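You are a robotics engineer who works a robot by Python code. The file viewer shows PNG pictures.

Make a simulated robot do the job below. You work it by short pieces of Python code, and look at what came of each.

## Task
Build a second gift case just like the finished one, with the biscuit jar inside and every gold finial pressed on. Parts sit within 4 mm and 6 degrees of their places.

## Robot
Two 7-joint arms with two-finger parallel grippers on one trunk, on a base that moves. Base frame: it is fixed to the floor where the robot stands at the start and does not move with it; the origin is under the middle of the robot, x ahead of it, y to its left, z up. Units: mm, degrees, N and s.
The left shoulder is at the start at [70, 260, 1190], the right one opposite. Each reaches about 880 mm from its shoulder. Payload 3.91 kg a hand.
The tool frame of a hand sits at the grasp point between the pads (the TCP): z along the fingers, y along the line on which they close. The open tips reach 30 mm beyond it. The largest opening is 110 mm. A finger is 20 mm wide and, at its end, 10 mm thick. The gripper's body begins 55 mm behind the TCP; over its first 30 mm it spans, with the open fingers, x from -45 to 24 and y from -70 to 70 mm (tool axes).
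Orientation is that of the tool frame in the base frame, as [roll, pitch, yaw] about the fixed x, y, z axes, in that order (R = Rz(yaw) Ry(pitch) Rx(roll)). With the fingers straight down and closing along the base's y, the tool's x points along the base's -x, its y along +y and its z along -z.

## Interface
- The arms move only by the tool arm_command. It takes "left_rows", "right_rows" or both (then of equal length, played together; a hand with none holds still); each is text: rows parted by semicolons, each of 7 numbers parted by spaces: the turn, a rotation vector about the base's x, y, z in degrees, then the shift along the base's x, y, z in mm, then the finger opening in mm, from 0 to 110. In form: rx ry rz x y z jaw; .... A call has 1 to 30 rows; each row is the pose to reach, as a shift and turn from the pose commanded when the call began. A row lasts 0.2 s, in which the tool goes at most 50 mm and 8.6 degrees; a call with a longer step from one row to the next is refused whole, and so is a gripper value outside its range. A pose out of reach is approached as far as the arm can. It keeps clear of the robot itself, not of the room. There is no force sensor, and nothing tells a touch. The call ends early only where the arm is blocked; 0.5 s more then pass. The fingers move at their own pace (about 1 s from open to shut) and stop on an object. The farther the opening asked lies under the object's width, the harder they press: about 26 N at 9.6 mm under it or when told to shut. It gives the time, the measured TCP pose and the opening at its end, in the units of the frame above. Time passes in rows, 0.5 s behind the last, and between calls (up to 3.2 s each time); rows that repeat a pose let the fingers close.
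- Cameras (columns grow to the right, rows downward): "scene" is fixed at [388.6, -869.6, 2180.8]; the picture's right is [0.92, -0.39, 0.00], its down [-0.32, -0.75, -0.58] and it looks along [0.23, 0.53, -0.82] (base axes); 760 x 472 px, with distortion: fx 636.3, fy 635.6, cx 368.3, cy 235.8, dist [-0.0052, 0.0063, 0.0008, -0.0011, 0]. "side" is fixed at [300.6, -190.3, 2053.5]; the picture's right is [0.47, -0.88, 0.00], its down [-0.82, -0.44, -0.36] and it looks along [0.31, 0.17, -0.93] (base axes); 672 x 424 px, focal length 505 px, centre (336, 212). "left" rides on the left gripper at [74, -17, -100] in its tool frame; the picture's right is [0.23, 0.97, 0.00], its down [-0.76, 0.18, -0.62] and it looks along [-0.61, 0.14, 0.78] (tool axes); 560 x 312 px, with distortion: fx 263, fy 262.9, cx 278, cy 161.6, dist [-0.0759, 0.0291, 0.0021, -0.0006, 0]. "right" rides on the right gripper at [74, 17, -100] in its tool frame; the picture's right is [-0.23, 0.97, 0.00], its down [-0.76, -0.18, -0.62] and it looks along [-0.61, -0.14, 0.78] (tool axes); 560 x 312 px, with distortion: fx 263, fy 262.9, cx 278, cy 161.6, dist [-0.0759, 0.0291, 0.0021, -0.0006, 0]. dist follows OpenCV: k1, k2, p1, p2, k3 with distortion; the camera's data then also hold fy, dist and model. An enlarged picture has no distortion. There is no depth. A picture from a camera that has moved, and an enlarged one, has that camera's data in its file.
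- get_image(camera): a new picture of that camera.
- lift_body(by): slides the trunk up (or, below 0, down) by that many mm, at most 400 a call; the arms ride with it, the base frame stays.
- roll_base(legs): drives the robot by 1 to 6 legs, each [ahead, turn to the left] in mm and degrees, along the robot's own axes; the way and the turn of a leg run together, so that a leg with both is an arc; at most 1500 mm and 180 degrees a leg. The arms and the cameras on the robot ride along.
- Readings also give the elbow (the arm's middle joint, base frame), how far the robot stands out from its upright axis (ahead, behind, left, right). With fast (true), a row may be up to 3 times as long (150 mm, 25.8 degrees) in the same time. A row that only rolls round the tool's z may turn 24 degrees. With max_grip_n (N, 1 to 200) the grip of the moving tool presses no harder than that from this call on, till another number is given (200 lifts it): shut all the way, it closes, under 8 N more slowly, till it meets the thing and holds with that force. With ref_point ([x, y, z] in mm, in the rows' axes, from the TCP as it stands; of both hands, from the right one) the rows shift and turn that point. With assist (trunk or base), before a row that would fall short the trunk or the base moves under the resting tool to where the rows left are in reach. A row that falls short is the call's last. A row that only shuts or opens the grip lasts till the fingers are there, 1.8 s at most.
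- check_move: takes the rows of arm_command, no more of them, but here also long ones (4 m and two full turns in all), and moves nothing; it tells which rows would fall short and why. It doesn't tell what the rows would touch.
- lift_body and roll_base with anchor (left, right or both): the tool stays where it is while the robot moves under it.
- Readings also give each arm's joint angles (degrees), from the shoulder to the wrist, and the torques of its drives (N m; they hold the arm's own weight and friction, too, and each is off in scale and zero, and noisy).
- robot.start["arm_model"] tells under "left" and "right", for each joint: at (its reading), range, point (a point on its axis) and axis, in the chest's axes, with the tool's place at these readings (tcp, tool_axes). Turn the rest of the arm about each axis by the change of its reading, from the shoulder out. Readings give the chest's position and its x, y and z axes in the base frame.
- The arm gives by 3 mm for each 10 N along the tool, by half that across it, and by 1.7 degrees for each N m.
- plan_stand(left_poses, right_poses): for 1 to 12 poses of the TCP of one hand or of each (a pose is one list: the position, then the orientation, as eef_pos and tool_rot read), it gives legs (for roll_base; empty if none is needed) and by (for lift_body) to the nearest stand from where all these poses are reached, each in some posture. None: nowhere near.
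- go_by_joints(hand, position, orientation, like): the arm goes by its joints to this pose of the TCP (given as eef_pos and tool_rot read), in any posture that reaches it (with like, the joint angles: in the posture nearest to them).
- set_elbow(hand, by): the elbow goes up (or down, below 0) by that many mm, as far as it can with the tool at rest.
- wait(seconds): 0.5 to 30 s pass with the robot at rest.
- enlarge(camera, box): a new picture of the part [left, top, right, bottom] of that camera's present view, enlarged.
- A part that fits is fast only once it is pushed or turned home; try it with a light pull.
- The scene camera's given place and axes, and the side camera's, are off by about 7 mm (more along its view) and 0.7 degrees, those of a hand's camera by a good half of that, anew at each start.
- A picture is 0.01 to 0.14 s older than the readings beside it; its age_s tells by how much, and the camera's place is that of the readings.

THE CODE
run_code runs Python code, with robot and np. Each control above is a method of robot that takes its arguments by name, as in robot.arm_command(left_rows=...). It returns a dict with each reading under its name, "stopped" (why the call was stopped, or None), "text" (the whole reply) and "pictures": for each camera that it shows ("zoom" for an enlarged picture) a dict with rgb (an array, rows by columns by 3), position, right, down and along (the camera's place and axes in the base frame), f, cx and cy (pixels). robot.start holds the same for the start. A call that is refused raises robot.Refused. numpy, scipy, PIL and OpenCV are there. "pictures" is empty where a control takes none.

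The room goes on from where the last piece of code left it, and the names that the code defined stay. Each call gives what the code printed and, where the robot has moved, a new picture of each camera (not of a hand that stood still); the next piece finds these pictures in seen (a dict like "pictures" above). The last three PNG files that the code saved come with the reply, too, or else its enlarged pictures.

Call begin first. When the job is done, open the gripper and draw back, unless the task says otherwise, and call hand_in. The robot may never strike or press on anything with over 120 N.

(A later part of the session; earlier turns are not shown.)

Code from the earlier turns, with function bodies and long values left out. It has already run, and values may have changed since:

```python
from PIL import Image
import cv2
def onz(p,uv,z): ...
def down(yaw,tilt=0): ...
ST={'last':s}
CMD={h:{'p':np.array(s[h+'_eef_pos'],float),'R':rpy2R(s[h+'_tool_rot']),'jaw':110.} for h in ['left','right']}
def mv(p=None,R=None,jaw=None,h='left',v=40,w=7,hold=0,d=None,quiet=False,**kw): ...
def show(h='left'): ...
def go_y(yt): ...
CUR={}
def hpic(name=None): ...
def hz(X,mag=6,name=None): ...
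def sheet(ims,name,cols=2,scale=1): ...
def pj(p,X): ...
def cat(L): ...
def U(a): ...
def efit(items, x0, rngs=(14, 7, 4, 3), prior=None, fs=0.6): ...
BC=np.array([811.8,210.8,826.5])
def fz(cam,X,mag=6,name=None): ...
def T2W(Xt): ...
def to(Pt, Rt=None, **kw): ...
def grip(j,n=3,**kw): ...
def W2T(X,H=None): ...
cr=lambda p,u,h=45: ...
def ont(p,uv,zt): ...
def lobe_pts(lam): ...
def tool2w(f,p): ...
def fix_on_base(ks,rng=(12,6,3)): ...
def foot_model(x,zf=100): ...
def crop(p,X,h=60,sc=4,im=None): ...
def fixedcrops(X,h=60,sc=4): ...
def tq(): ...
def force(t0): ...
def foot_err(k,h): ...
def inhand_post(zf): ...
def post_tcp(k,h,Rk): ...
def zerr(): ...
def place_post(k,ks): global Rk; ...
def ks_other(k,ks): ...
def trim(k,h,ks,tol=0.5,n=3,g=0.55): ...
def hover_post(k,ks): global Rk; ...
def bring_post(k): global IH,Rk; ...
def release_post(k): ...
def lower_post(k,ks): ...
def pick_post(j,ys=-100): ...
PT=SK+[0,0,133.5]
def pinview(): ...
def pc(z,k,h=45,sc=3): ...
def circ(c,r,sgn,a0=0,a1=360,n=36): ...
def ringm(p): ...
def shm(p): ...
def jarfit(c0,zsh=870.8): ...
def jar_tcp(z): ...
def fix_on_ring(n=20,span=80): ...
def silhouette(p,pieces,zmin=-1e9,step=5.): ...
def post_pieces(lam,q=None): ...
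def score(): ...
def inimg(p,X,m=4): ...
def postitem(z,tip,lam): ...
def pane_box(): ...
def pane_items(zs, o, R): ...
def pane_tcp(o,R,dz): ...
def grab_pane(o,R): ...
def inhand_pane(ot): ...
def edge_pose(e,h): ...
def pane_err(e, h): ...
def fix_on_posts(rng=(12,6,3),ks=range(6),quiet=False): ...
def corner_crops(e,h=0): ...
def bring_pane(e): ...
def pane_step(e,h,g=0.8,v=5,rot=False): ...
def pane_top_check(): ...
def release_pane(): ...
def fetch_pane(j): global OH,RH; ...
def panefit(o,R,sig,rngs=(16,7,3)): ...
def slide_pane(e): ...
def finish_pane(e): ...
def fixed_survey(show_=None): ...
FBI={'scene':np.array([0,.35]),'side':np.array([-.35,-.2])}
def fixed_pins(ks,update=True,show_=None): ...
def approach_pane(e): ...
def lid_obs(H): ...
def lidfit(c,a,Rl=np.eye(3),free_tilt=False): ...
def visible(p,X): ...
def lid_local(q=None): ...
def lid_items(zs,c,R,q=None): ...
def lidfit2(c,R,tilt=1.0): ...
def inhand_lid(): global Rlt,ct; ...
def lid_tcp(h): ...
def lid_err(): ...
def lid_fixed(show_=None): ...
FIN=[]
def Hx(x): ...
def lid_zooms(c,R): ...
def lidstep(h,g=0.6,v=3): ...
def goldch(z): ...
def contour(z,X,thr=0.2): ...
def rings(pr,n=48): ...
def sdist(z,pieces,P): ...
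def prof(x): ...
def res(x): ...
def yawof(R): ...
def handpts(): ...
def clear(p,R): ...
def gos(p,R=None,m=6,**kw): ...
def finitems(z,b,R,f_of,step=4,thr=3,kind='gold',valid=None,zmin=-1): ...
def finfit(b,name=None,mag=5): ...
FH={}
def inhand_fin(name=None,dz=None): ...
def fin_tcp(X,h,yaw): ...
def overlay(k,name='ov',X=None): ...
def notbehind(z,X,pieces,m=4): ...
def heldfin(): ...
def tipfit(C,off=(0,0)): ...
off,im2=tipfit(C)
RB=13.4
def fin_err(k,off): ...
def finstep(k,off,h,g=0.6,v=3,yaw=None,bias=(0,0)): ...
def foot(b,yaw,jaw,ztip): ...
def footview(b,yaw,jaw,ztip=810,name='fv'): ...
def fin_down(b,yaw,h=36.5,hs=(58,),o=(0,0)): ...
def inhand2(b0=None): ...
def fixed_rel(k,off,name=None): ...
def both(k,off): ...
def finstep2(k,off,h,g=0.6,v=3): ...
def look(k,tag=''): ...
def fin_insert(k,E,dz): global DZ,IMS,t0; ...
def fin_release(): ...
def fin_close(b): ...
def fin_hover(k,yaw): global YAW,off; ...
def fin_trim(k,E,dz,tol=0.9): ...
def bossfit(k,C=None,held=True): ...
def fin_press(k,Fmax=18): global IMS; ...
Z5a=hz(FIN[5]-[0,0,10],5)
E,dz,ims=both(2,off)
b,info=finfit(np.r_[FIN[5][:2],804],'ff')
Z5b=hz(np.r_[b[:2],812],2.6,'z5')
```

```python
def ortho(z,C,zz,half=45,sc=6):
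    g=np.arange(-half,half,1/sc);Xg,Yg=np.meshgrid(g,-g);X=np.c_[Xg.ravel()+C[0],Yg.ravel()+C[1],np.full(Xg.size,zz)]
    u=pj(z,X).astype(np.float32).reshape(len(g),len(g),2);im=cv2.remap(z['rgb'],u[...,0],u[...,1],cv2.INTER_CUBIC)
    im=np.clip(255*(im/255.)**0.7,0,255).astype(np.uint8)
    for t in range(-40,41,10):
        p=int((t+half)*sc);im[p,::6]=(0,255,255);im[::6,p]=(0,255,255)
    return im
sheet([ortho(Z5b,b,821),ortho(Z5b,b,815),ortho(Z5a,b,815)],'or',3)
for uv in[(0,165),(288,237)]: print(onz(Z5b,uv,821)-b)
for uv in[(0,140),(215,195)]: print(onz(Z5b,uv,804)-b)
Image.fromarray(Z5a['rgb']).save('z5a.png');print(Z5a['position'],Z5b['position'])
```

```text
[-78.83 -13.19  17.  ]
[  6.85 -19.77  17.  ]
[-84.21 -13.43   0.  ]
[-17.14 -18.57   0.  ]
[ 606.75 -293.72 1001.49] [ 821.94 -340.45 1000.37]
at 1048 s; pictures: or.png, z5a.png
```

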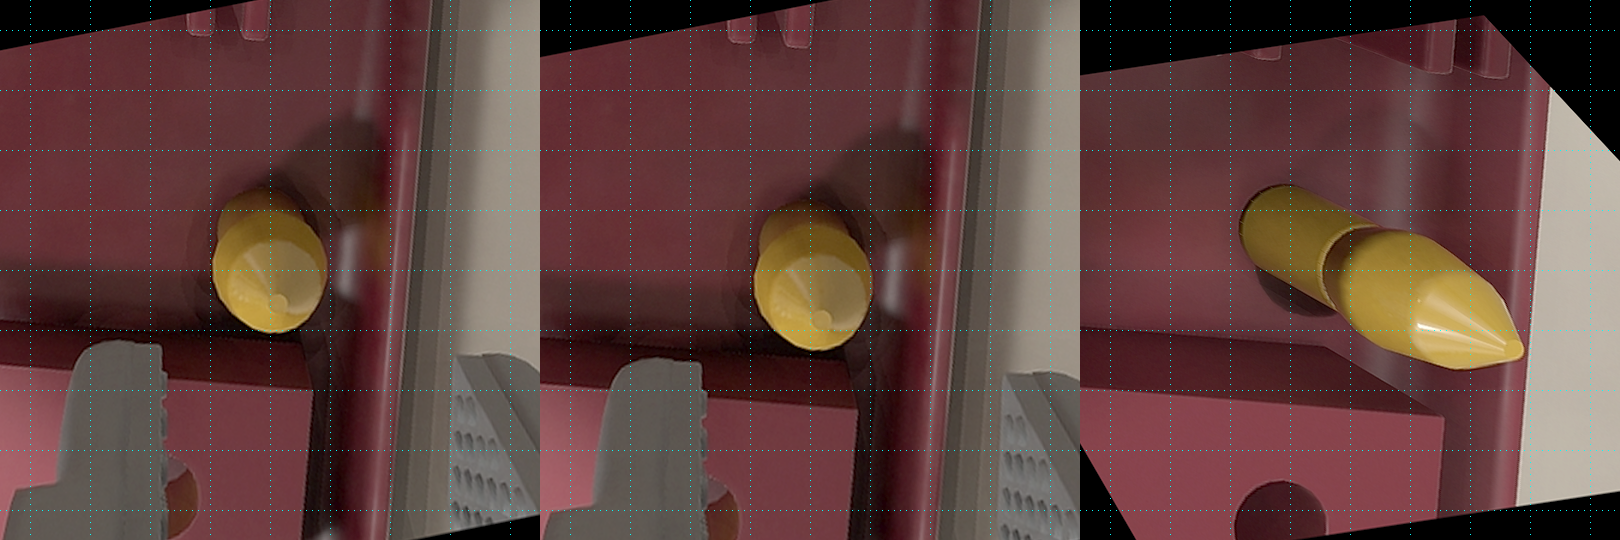

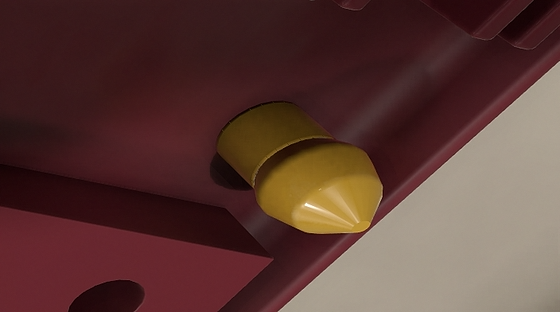

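```python
YW=-45.4;R5=down(YW);o5=R5[:2,0]*5.5
gos(np.r_[b[:2]+o5,895],R5,jaw=23.5)
b,info=finfit(b)
hpic();to(np.r_[b[:2]+o5,804+62],R5,v=10);b,info=finfit(b)
e=CUR['P'][:2]-b[:2]-o5;mv(d=np.r_[-0.7*e,804+53-CUR['P'][2]],v=3);b,info=finfit(b,'ff')
footview(b+np.r_[o5,0],YW,23.5,820)
```

```text
t=1050.3 left p=[ 833.7 -413.9  894.1] err=[-1.4  -1.28 -0.9 ] rerr=[-0.07  0.07  0.1 ] gap=23.4 q=[ 28 112 -53  91 -66  18 127] el=[ 723 -213 1232] cz=1123.6 shelf=[87, 107]
fin [ 839.   -417.37  804.  ] {'n': 93, 'tot': 93, 'med': 0.43, 'inl': 86} in tool [-5.63  1.07 90.1 ]
t=1051.3 left p=[ 834.5 -413.8  867.4] err=[-1.37 -1.69  0.49] rerr=[-0.25  0.06  0.02] gap=23.4 q=[ 29 110 -57  91 -63  17 127] el=[ 729 -217 1221] cz=1123.6 shelf=[99, 119]
fin [ 839.82 -417.51  804.  ] {'n': 92, 'tot': 92, 'med': 0.43, 'inl': 90} in tool [-6.35  0.38 63.35]
t=1052.6 left p=[ 835.8 -411.7  855.7] err=[-0.63  0.74 -0.86] rerr=[-0.32 -0.01  0.02] gap=23.4 q=[ 29 109 -58  90 -62  16 128] el=[ 728 -219 1218] cz=1123.6 shelf=[104, 124]
fin [ 840.86 -416.17  804.  ] {'n': 104, 'tot': 105, 'med': 0.38, 'inl': 88} in tool [-5.79  0.29 52.13]
at 1053 s; pictures: scene, left, side, ff.png, fv.png
```

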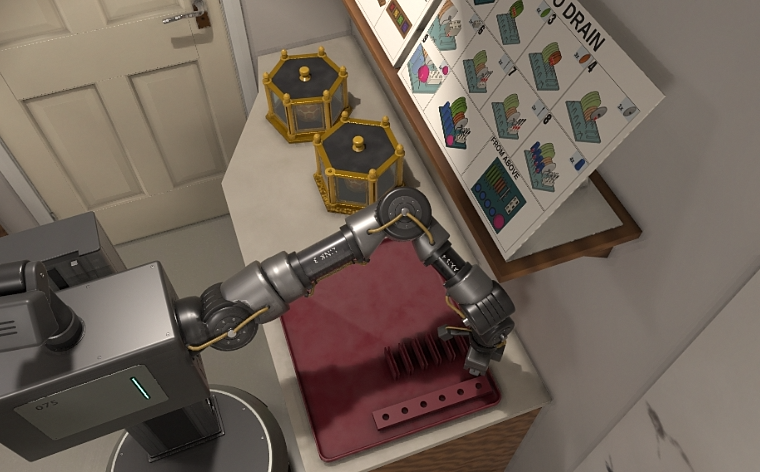

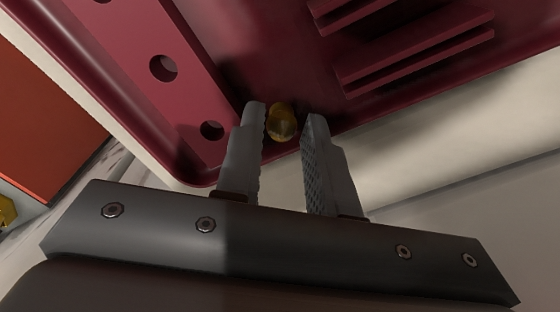

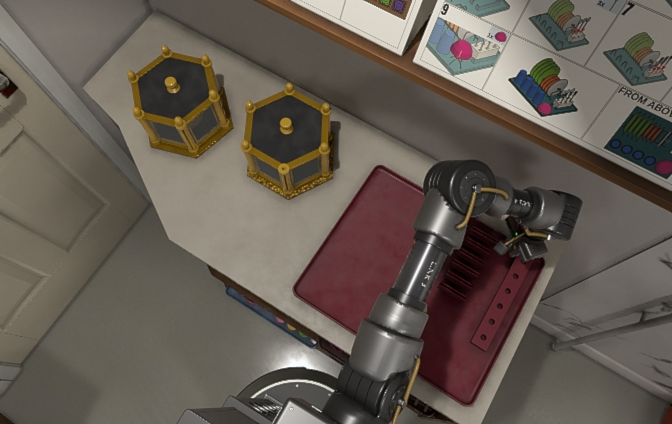

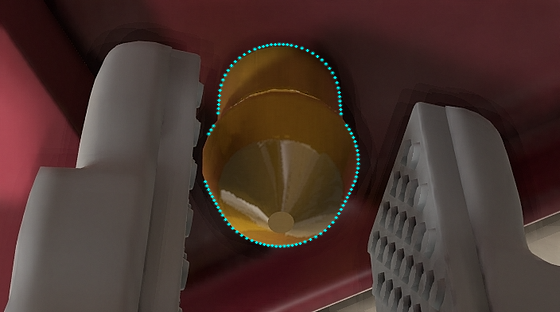

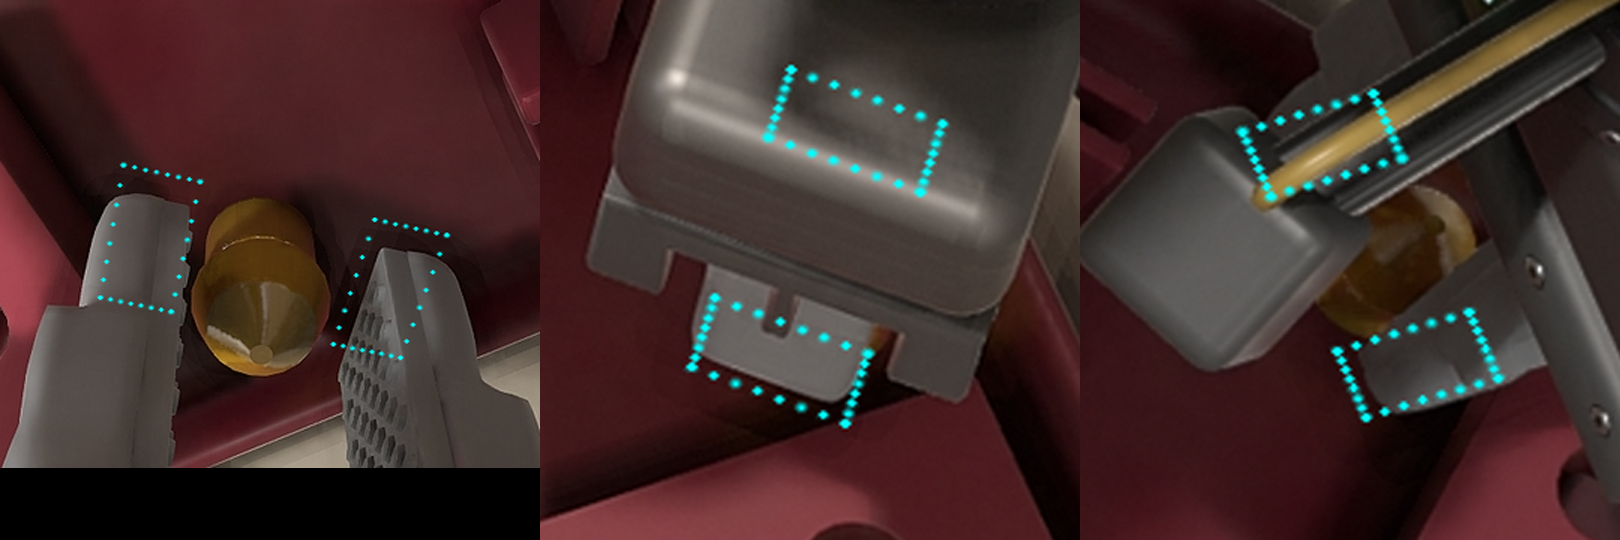

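```python
t0=tq();ims=[]
for i in range(3):
    mv(d=[0,0,-3],v=1.5,quiet=True);b,info=finfit(b);F=force(t0);print(F,ST['last']['left_eef_pos'][2]-CMD['left']['p'][2],ST['last']['left_finger_gap'])
    ims.append(hz(T2W([0,0,25])[0],3.5))
    if np.linalg.norm(F)>4.5: break
sheet(ims,'st',3)
```

```text
fin [ 840.16 -416.33  804.  ] {'n': 116, 'tot': 120, 'med': 0.64, 'inl': 80} in tool [-6.    0.3  48.58]
[ 0.91 -0.05 -2.14] -0.8645817178809239 23.4
fin [ 840.12 -416.63  804.  ] {'n': 109, 'tot': 115, 'med': 0.59, 'inl': 74} in tool [-5.61  0.08 46.28]
[-0.11 -0.55  0.3 ] 0.13541828211907614 23.4
fin [ 840.53 -416.37  804.  ] {'n': 94, 'tot': 112, 'med': 0.51, 'inl': 80} in tool [-5.82  0.45 42.73]
[ 0.98  0.27 -1.43] -0.4645817178809466 23.2
at 1055 s; pictures: scene, left, side, st.png
```

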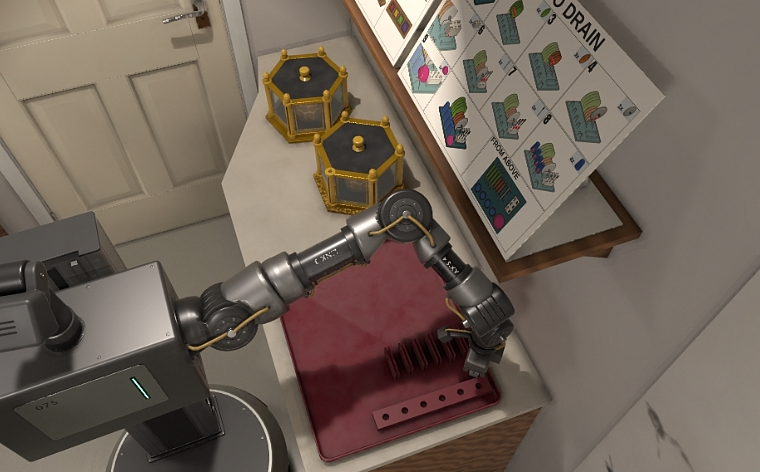

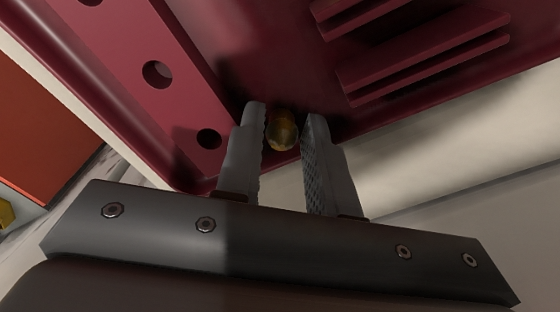

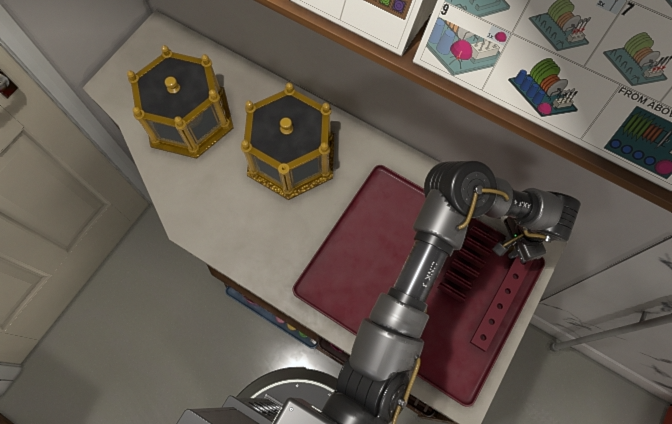

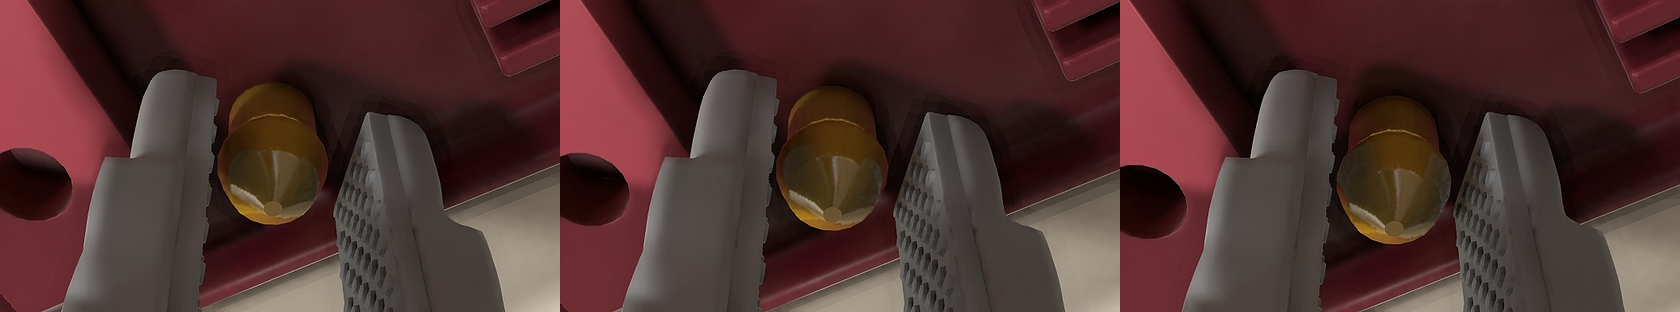

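```python
mv(d=[0,0,-1.5],v=1.5,quiet=True);b,info=finfit(b);print(force(t0))
e=W2T(b)[0];FH.update(b=e.copy(),R=np.diag([1.,-1,-1]))
grip(0,3)
mv(d=[-1,1,8],v=4,quiet=True)
bn,tp,im=inhand2([e[0],0.2,e[2]]);FH['b']=bn;sheet([im],'ih',1,1.3)
print(ST['last']['left_finger_gap'])
```

```text
fin [ 840.17 -416.92  804.  ] {'n': 107, 'tot': 128, 'med': 0.58, 'inl': 75} in tool [-5.51  0.35 41.34]
[-0.02  0.75  0.13]
t=1056.5 left p=[ 836.2 -414.   845. ] err=[-0.23 -1.56 -1.06] rerr=[ 0.18 -0.09  0.12] gap=17.0 q=[ 28 108 -58  90 -61  15 128] el=[ 732 -223 1209] cz=1123.6 shelf=[111, 131]
base [-6.02  0.27 41.34] {'n': 22, 'tot': 22, 'med': 0.53, 'inl': 20} tip offset 0.2 -0.1 deg [ 0.4 -0.2]
17.0
at 1058 s; pictures: scene, left, side, ih.png
```

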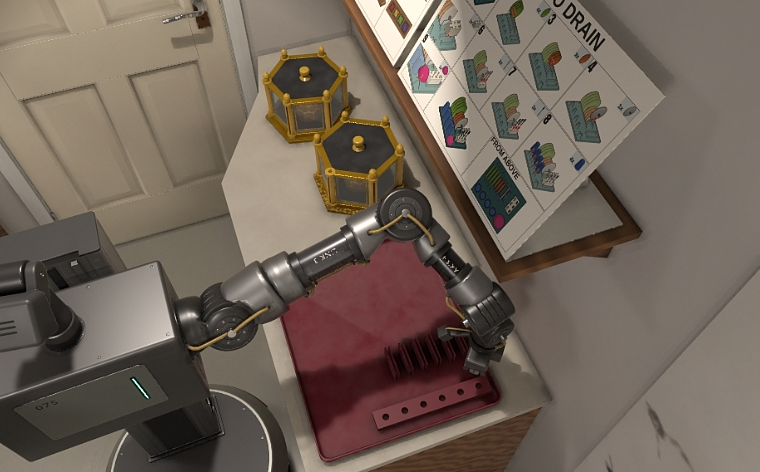

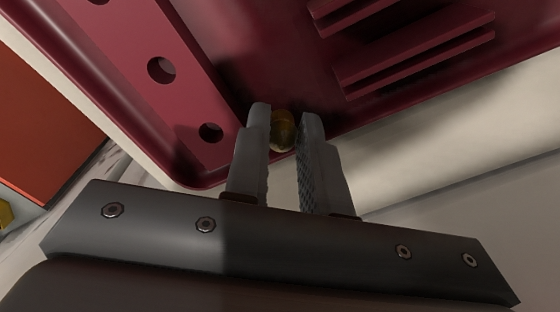

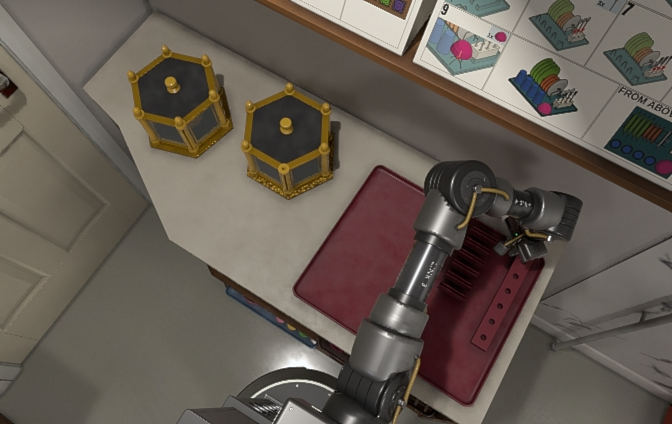

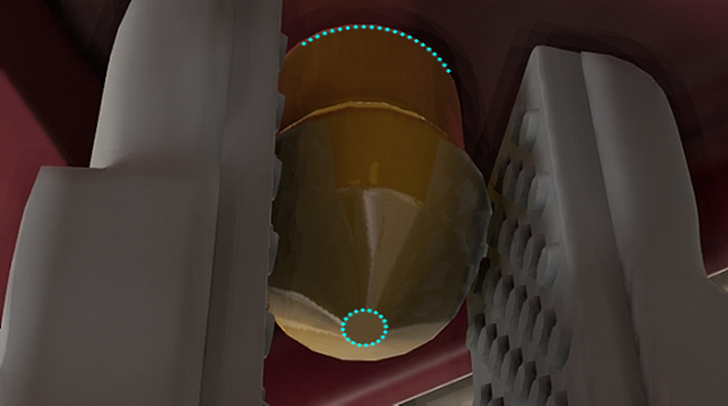

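```python
mv(d=[-2,2,45],v=10,quiet=True);gos([790,-410,1000],down(-110),v=25)
go_y(110)
gos([770,-165,900],down(-110),v=25)
bn,tp,im=inhand2()
hpic();to([770,-165,804+41.3+6],down(-110),v=10);hpic();t0=tq()
for i in range(5):
    mv(d=[0,0,-2.5 if i<2 else -1.5],v=1.5,quiet=True);hpic();F=force(t0);print(T2W(FH['b'])[0],F,ST['last']['left_eef_pos'][2]-CMD['left']['p'][2])
    if F[2]>3 or T2W(FH['b'])[0][2]<803.3: break
bn,tp,im=inhand2();sheet([im],'ih',1,1.3)
```

```text
t=1061.6 left p=[ 788.6 -410.8 1000. ] err=[-1.4 -0.8  0. ] rerr=[ 0.06 -0.13  0.2 ] gap=17.0 q=[ 20 126 -42 102 -65  29  71] el=[ 681 -199 1328] cz=1124.0 shelf=[25, 45]
roll [113.0, 103.6, -91.8] None [445.0, 284.0, 754.0, 477.0]
t=1065.9 left p=[ 769.2 -166.7  897.7] err=[-0.8 -1.7 -2.3] rerr=[-0.03 -0.09 -0.1 ] gap=17.0 q=[ 20 115 -46 108 -60  16  79] el=[ 720   43 1261] cz=1125.7 shelf=[60, 80]
base [-5.79  0.05 41.34] {'n': 22, 'tot': 22, 'med': 0.11, 'inl': 22} tip offset 0.1 0.1 deg [0.2 0.2]
t=1067.4 left p=[ 770.  -164.5  852.5] err=[-0.17 -1.84 -1.35] rerr=[-0.04 -0.19 -0.22] gap=17.0 q=[ 20 111 -50 107 -57  11  79] el=[ 733   38 1239] cz=1125.7 shelf=[83, 103]
[ 768.37 -168.95  808.89] [-0.09 -0.44 -1.31] -1.553805366133929
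[ 768.41 -171.21  807.22] [-1.13  0.79  0.36] -0.3538053661338836
[ 768.36 -171.33  804.72] [0.18 0.52 0.24] -0.9538053661339063
[ 768.41 -169.83  804.15] [-0.55  0.69  0.91] -0.5538053661339291
[ 768.46 -169.87  804.06] [-1.19  0.54  3.2 ] 0.8461946338661619
base [-5.86  0.08 41.34] {'n': 22, 'tot': 22, 'med': 0.13, 'inl': 22} tip offset 0.1 0.1 deg [0.2 0.2]
at 1071 s; pictures: scene, right, left, side, ih.png
```

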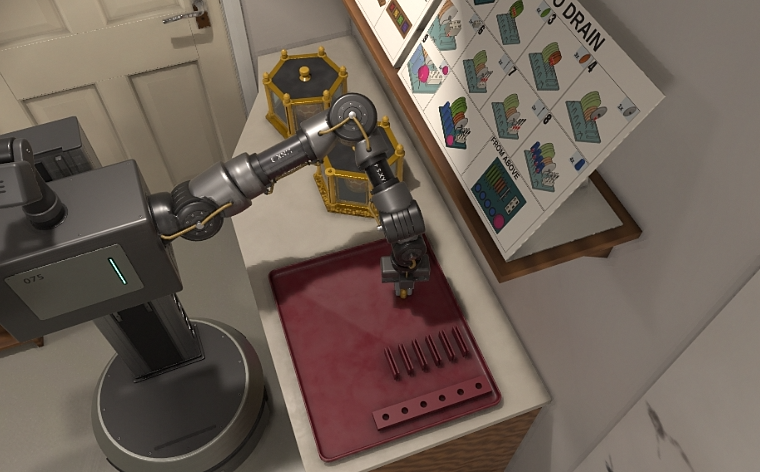

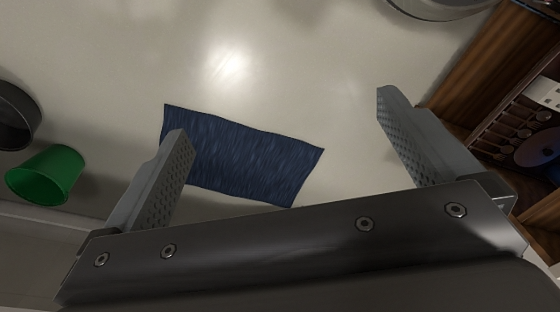

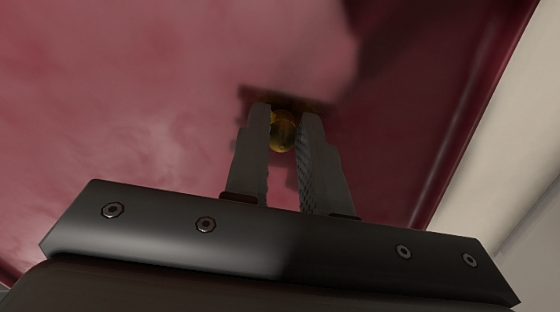

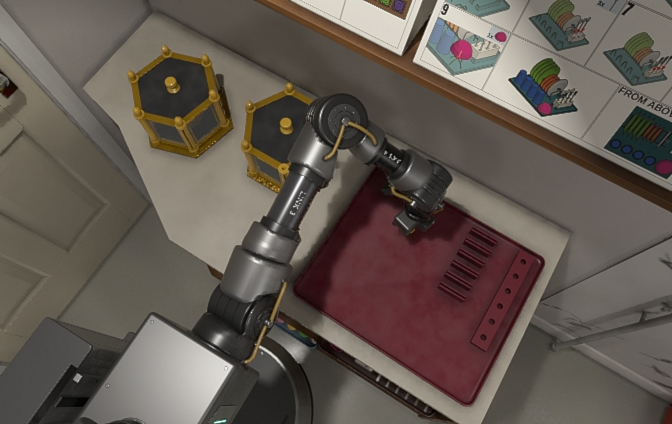

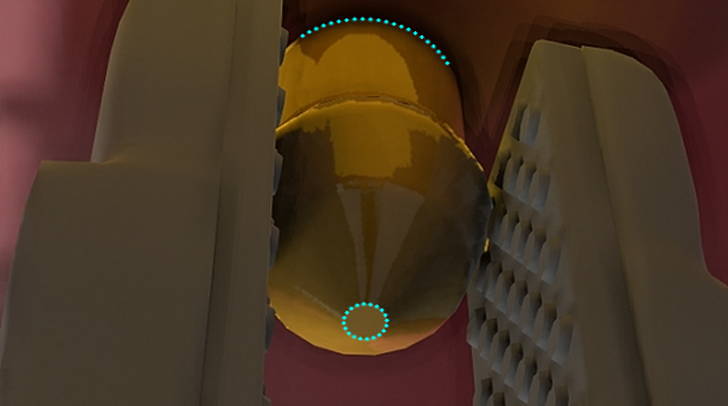

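```python
mv(d=[0,0,0.8],v=1.5,quiet=True);hpic();b=np.r_[T2W(FH['b'])[0][:2],804]
grip(24,2,quiet=True);grip(34,1,quiet=True)
mv(d=[0,0,12],v=6,quiet=True)
b,info=finfit(b)
b=fin_down(b,-110,h=37,hs=(52,))
fin_close(b)
```

```text
fin [ 767.27 -170.04  804.  ] {'n': 114, 'tot': 114, 'med': 0.5, 'inl': 77} in tool [-5.96 -0.25 52.07]
fin [ 767.64 -169.54  804.  ] {'n': 118, 'tot': 118, 'med': 0.51, 'inl': 104} in tool [ 0.16  0.08 52.21]
t=1075.3 left p=[ 767.8 -170.3  841.4] err=[-0.31 -2.24 -0.47] rerr=[ 0.38  0.16 -0.09] gap=34.4 q=[ 19 109 -50 106 -57  10  79] el=[ 736   30 1229] cz=1125.7 shelf=[93, 113]
fin [ 767.44 -169.8   804.  ] {'n': 132, 'tot': 136, 'med': 0.5, 'inl': 113} in tool [ 0.78 -0.15 37.28]
F [ 0.34  0.06 -0.51]
t=1077.5 left p=[ 767.8 -170.5  841.5] err=[-0.31 -2.44 -0.37] rerr=[ 0.13  0.04 -0.19] gap=17.1 q=[ 19 109 -50 106 -57  10  79] el=[ 736   30 1229] cz=1125.7 shelf=[92, 112]
base [ 0.93  0.46 37.28] {'n': 24, 'tot': 24, 'med': 0.14, 'inl': 24} tip offset 0.2 -0.6 deg [ 0.4 -1.2]
at 1079 s; pictures: scene, left, side, ff.png, ih.png
```

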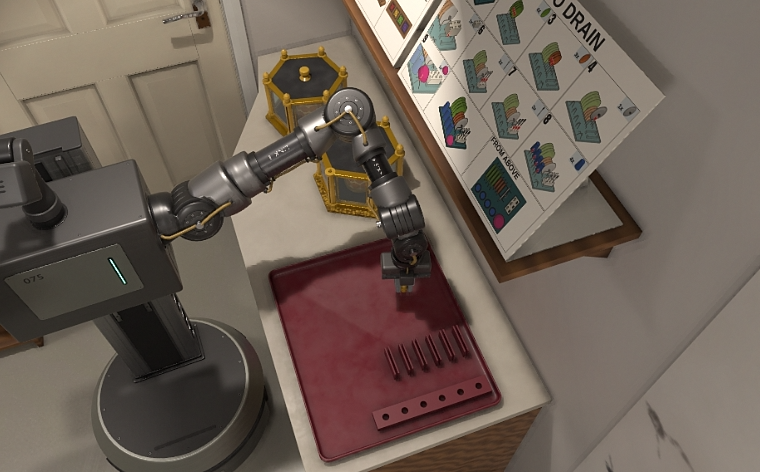

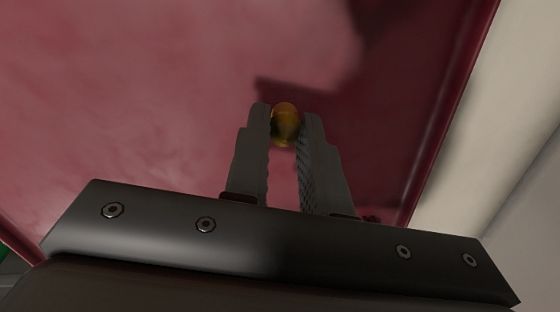

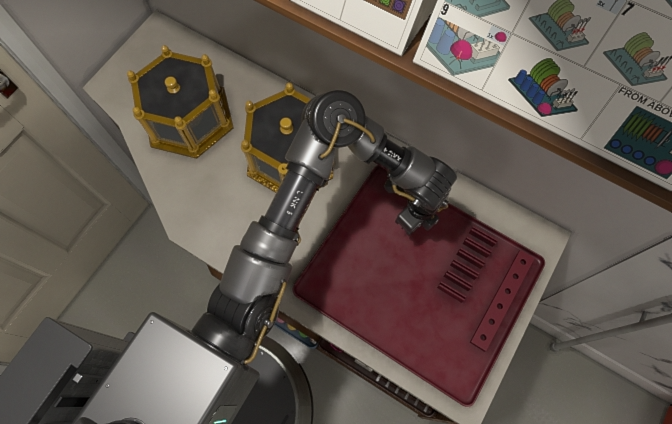

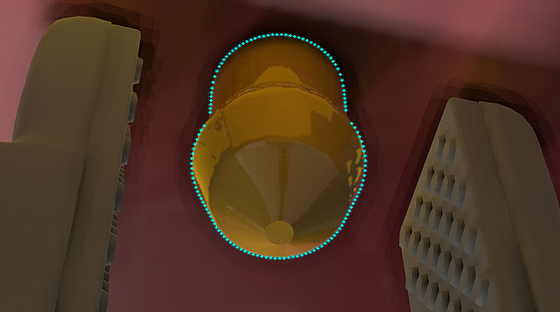

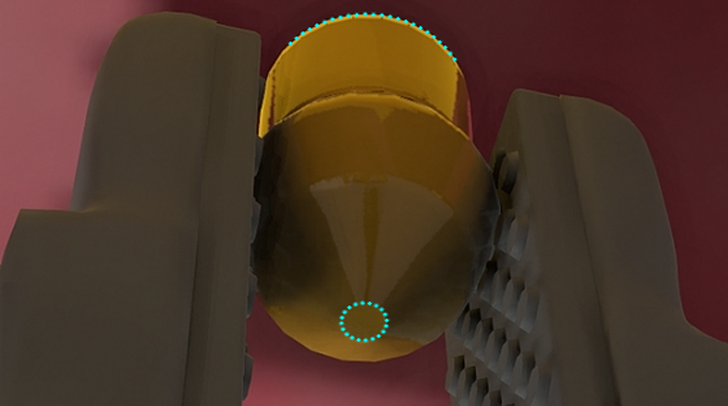

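```python
gos([740,-170,1047],down(-125))
go_y(460)
E,dz=fin_hover(3,-125)
```

```text
t=1080.0 left p=[ 739.9 -170.7 1048. ] err=[-0.1 -0.7  1. ] rerr=[-0.02  0.14 -0.1 ] gap=17.1 q=[ 18 130 -29 109 -70  33  66] el=[ 671   65 1352] cz=1125.7 shelf=[27, 46]
roll [123.6, 457.8, -91.6] None [448.0, 284.0, 697.0, 477.0]
t=1084.4 left p=[ 713.1  160.5 1022.1] err=[-1.27  0.96 -1.29] rerr=[ 0.22 -0.02  0.02] gap=17.1 q=[ 14 126 -23 116 -69  29  76] el=[ 692  402 1339] cz=1124.1 shelf=[26, 46]
tip rel boss [-0.01 -0.69] {'n': 54, 'tot': 60, 'med': 0.44, 'inl': 45}
  fin-pin [ 1.66 -0.67 25.84] boss [-0.72  1.  ] {'n': 83, 'tot': 83, 'med': 0.13, 'inl': 80}
  fin-pin [-0.1  -0.06 14.11] boss [-0.67  0.43] {'n': 72, 'tot': 72, 'med': 0.1, 'inl': 67}
   scene fin-pin [0.35 1.73] 37 20 24 True
   side fin-pin [0.64 0.98] 33 23 29 True
  => offset [ 0.11  0.61 15.41] dz 1.3 resid [-0.1 -0.   0.2 -0.1 -0.1  0.1 -0.2]
  fin-pin [ 0.57 -0.11  1.95] boss [-0.44  0.75] {'n': 51, 'tot': 51, 'med': 0.11, 'inl': 51}
   scene fin-pin [0.88 0.99] 37 19 24 True
   side fin-pin [0.89 0.55] 27 22 28 True
  => offset [0.67 0.3  2.75] dz 0.8 resid [-0.1  0.   0.  -0.   0.2  0.  -0.4]
at 1087 s; pictures: scene, right, left, side, bf.png
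```

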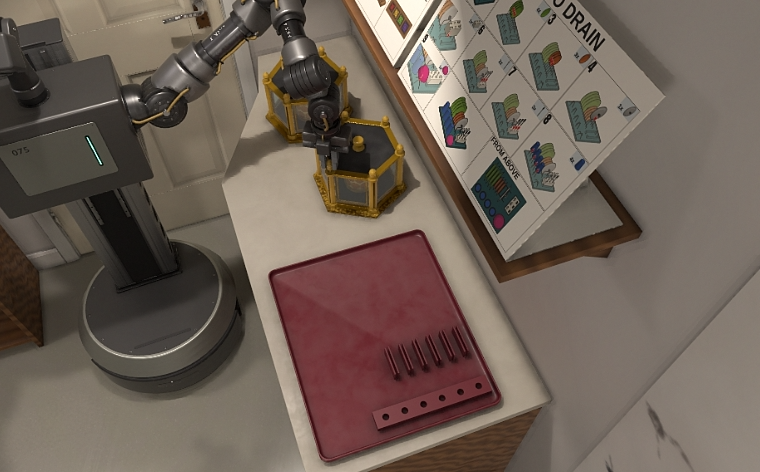

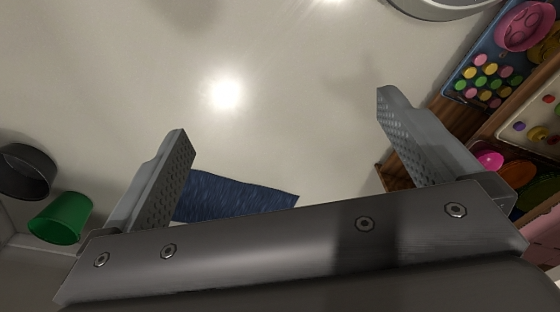

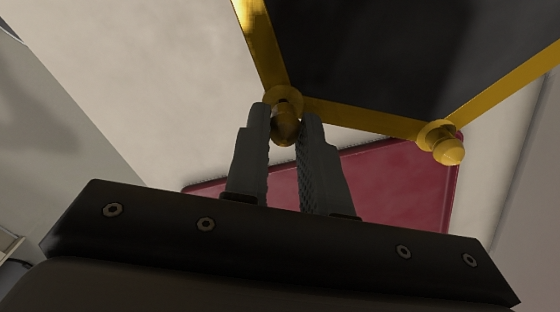

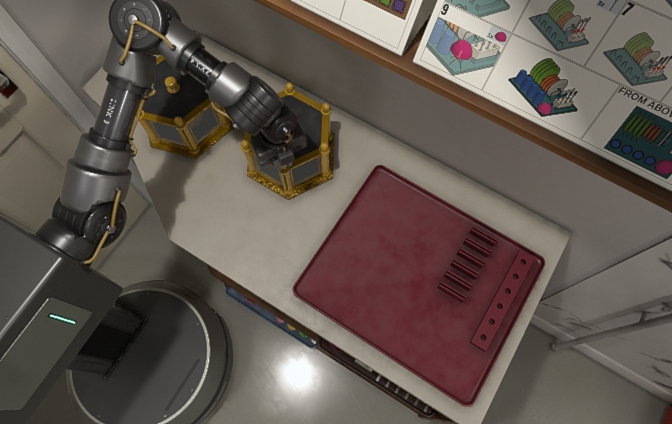

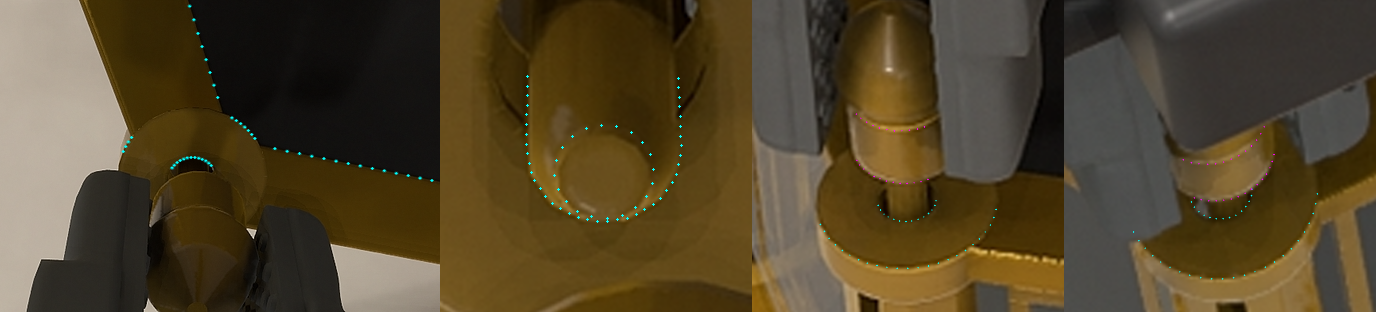

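```python
h,F=fin_insert(3,E,dz)
Image.open('press.png').save('ins.png')
if h<-9: fin_press(3)
```

```text
in h -2.95 F [0.12 1.66 0.31] zerr -0.5 gap 17.1
    dn h -6.07 F [0.18 0.95 0.63] zerr 0.7 gap 17.1
    dn h -9.57 F [-0.65  0.35 -0.28] zerr 0.7 gap 17.1
    dn h -10.7 F [-0.28  1.11  7.18] zerr 3.0 gap 17.1
    press h -10.53 F [ 0.33  0.32 12.6 ] zerr 5.9 gap 17.1
    press h -10.82 F [ 1.78 -0.38 14.89] zerr 8.9 gap 17.1
    press h -11.16 F [ 2.32  0.98 20.64] zerr 11.8 gap 17.3
    unload h -10.25 F [ 1.04 -0.96 -0.32] zerr 1.5 gap 17.3
    pull h -10.09 F [-0.28  0.08 -1.47] zerr -0.7 gap 17.3
    pull h -7.45 F [ 0.1   1.5  -1.29] zerr -0.5 gap 17.3
    reseat h -11.08 F [ 3.41 -0.29  6.36] zerr 4.3 gap 17.3
    unload h -11.17 F [ 0.95 -0.95  0.28] zerr 1.0 gap 17.3
at 1096 s; pictures: scene, left, side, ins.png, press.png
```

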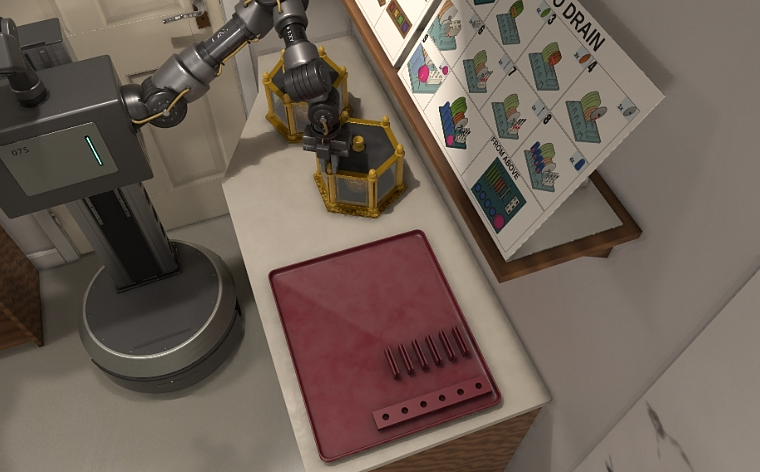

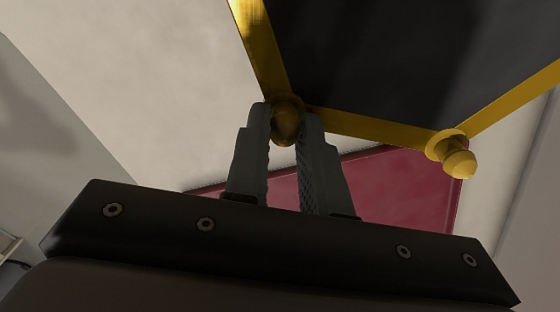

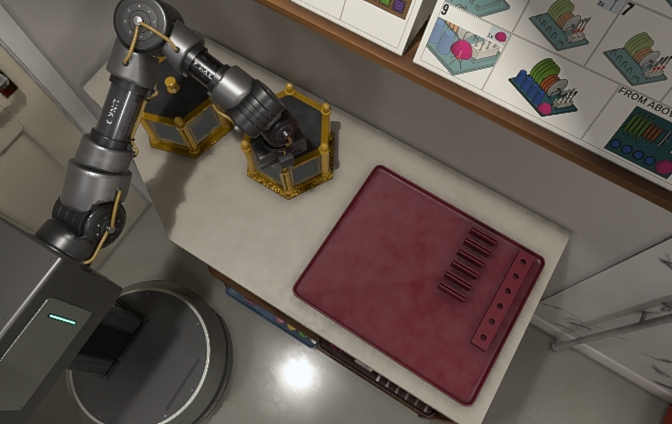

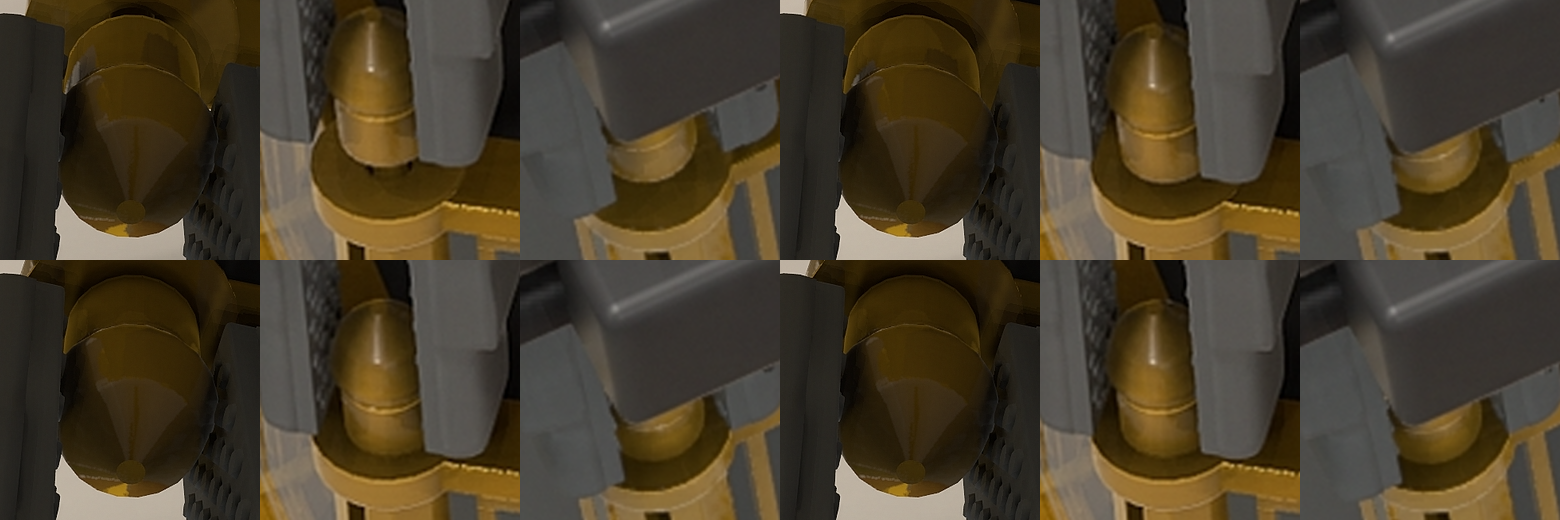

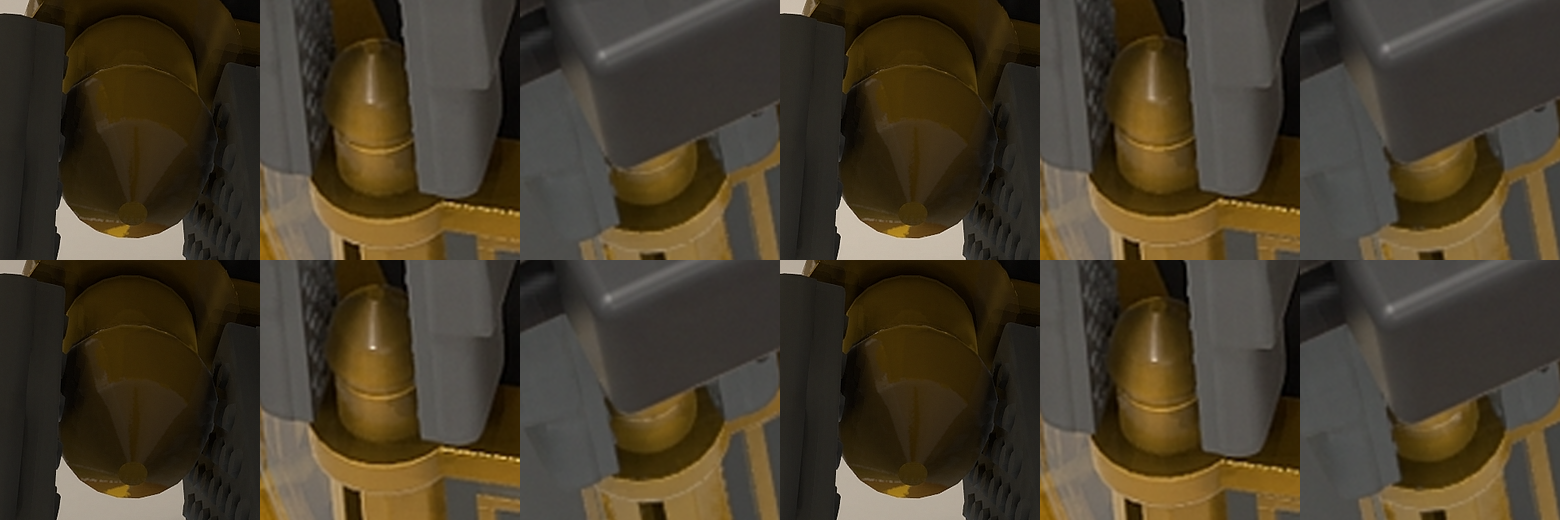

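```python
fin_release()
gos([640,60,1060],down(-110),quiet=True)
go_y(250)
show()
a=fz('scene',BC+[0,0,75],4.0,'sc');b_=fz('side',BC+[0,0,75],3.4,'sd')
FC=np.array([777,521,825.8])
a2=fz('scene',FC+[0,0,75],4.0);b2=fz('side',FC+[0,0,75],3.4)
sheet([a2,b2],'fin_case',2)
```

```text
t=1100.0 left p=[ 709.8  162.2 1044.9] err=[-2.93  2.73  0.4 ] rerr=[-0.07 -0.05  0.13] gap=33.9 q=[ 15 128 -21 115 -70  32  75] el=[ 684  402 1350] cz=1125.2 shelf=[27, 47]
roll [116.6, 255.0, -92.0] None [448.0, 284.0, 621.0, 477.0]
t=1103.5 left p=[ 631.  -148.  1057.2] err=[0. 0. 0.] rerr=[0. 0. 0.] gap=33.9 q=[ -8 132   4 111 -66  35 106] el=[ 654  100 1372] cz=1124.4 shelf=[39, 59]
at 1103 s; pictures: scene, right, left, side, sc.png, sd.png, fin_case.png
```

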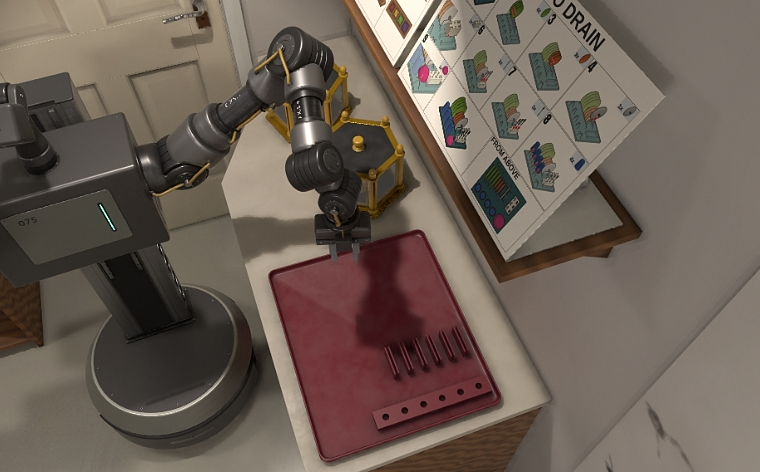

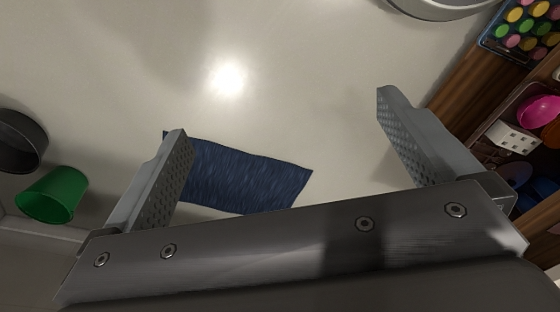

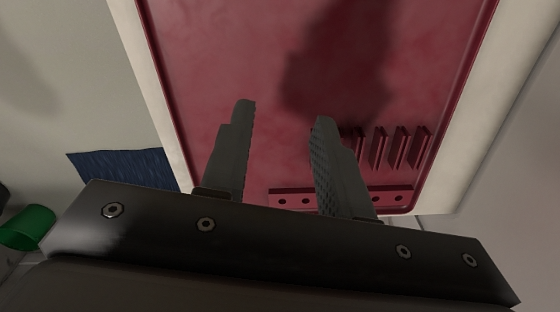

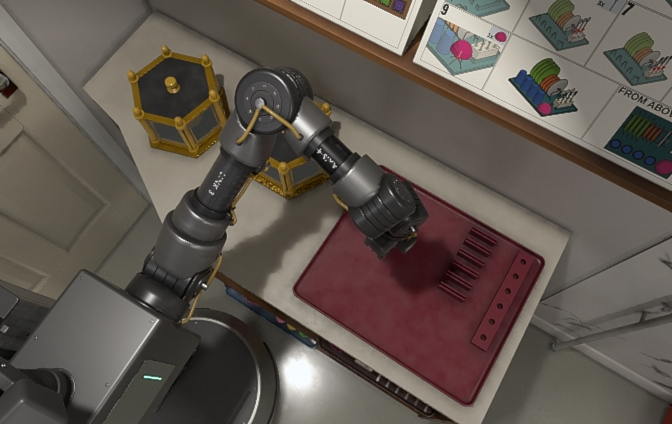

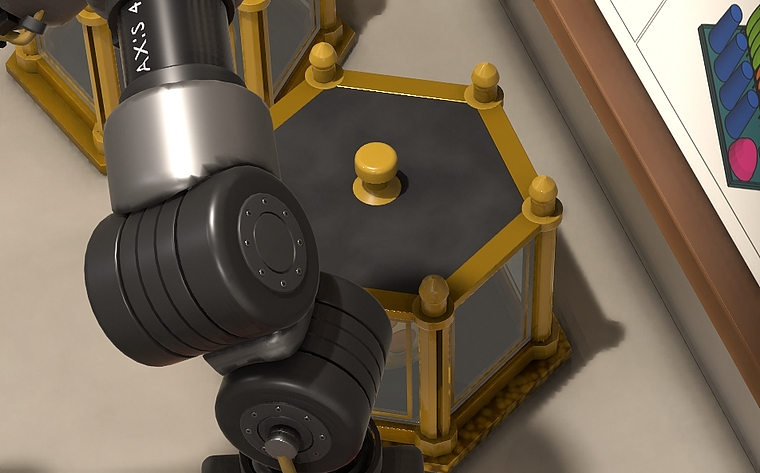

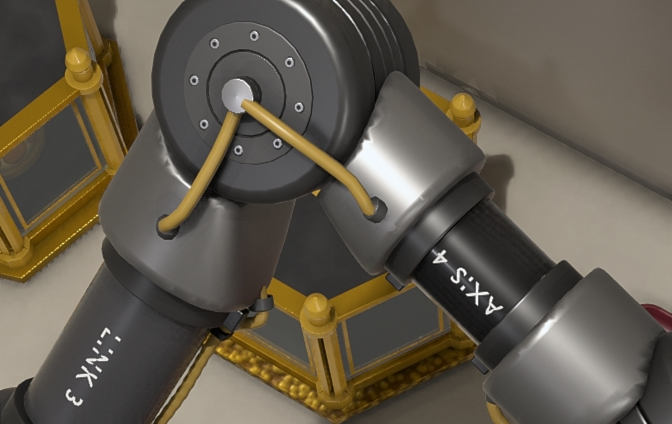

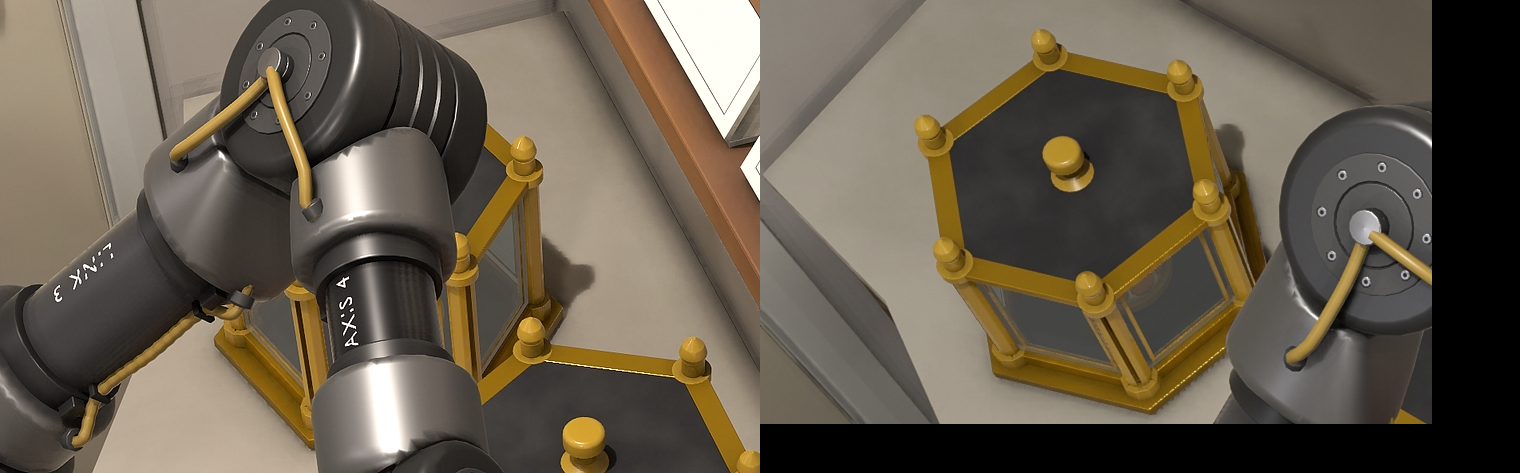

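```python
go_y(20)
a=fz('scene',BC+[0,0,75],4.0,'sc');b_=fz('side',BC+[0,0,75],3.4,'sd')
def measure_corner(C):
    its=[];zs=[]
    for cam in('scene','side'):
        z=fz(cam,C+[0,0,10],6);zs.append(z);v=z['position']-C;az=np.degrees(np.arctan2(v[1],v[0]));B=np.r_[FBI[cam],0]
        X,T,N=circ([0,0,0],RB,1,az-70,az+70,24)
        its.append((z,(lambda x,X=X,T=T,N=N,B=B:(X+C+B+x[:3],T,N)),dict(kind='lum',pol=0,thr=2)))
        Xs,Ts,Ns=silhouette(z,[rings([(16.5,9.65),(23.26,7.6),(29.5,1.5)],24)+C],step=2);k=Xs[:,2]>C[2]+16;Xs,Ts,Ns=Xs[k],Ts[k],Ns[k]
        far=((Xs-C)[:,:2]@v[:2])<0.3*np.linalg.norm(v[:2])*9
        Xr,Tr,Nr=circ(C+[0,0,11.3],8,1,az-60,az+60,14)
        X2,T2,N2=cat([(Xs[far],Ts[far],Ns[far]),(Xr,Tr,Nr)])
        its.append((z,(lambda x,X=X2,T=T2,N=N2,B=B:(X+B+x[3:6],T,N)),dict(kind='lum',pol=0,thr=2)))
    x,info=efit(its,np.zeros(6),rngs=(5,3,2),prior=lambda x:np.r_[x[:3]/4,(x[3:]-x[:3])/3],fs=0.4)
    ims=[]
    for i,z in enumerate(zs):
        Cc=C+[0,0,10];im=crop(z,Cc,45,3);u0=np.round(pj(z,Cc)[0])
        for it in its[2*i:2*i+2]:
            for q in (pj(z,it[1](x)[0])-u0+45)*3: cv2.circle(im,(int(round(q[0])),int(round(q[1]))),1,(0,255,255),-1)
        ims.append(im)
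    return x,info,ims
ims=[]
for k in range(6):
    x,info,i2=measure_corner(np.r_[PT[k][:2],949.3]);ims+=i2;print(k,'boss',x[:3],'finial',x[3:],info['inl'],info['tot'])
sheet(ims,'corners',6)
```

```text
roll [109.6, 21.2, -91.7] None [446.0, 284.0, 621.0, 477.0]
0 boss [ 0.6  1.3 -1.9] finial [ 1.85  1.09 -2.38] 89 143
1 boss [-0.17  0.71  0.39] finial [-0.65  0.66  0.35] 68 142
2 boss [ 0.79  2.73 -3.38] finial [ 1.14  2.29 -3.93] 57 144
3 boss [ 1.03  2.87 -5.75] finial [ 0.29  1.71 -3.65] 70 147
4 boss [-0.88  0.8  -1.13] finial [-0.74 -0.13 -0.74] 98 146
5 boss [-0.06  0.97 -2.12] finial [-0.4   0.59 -1.12] 120 147
at 1106 s; pictures: scene, right, left, side, sc.png, sd.png, corners.png
```

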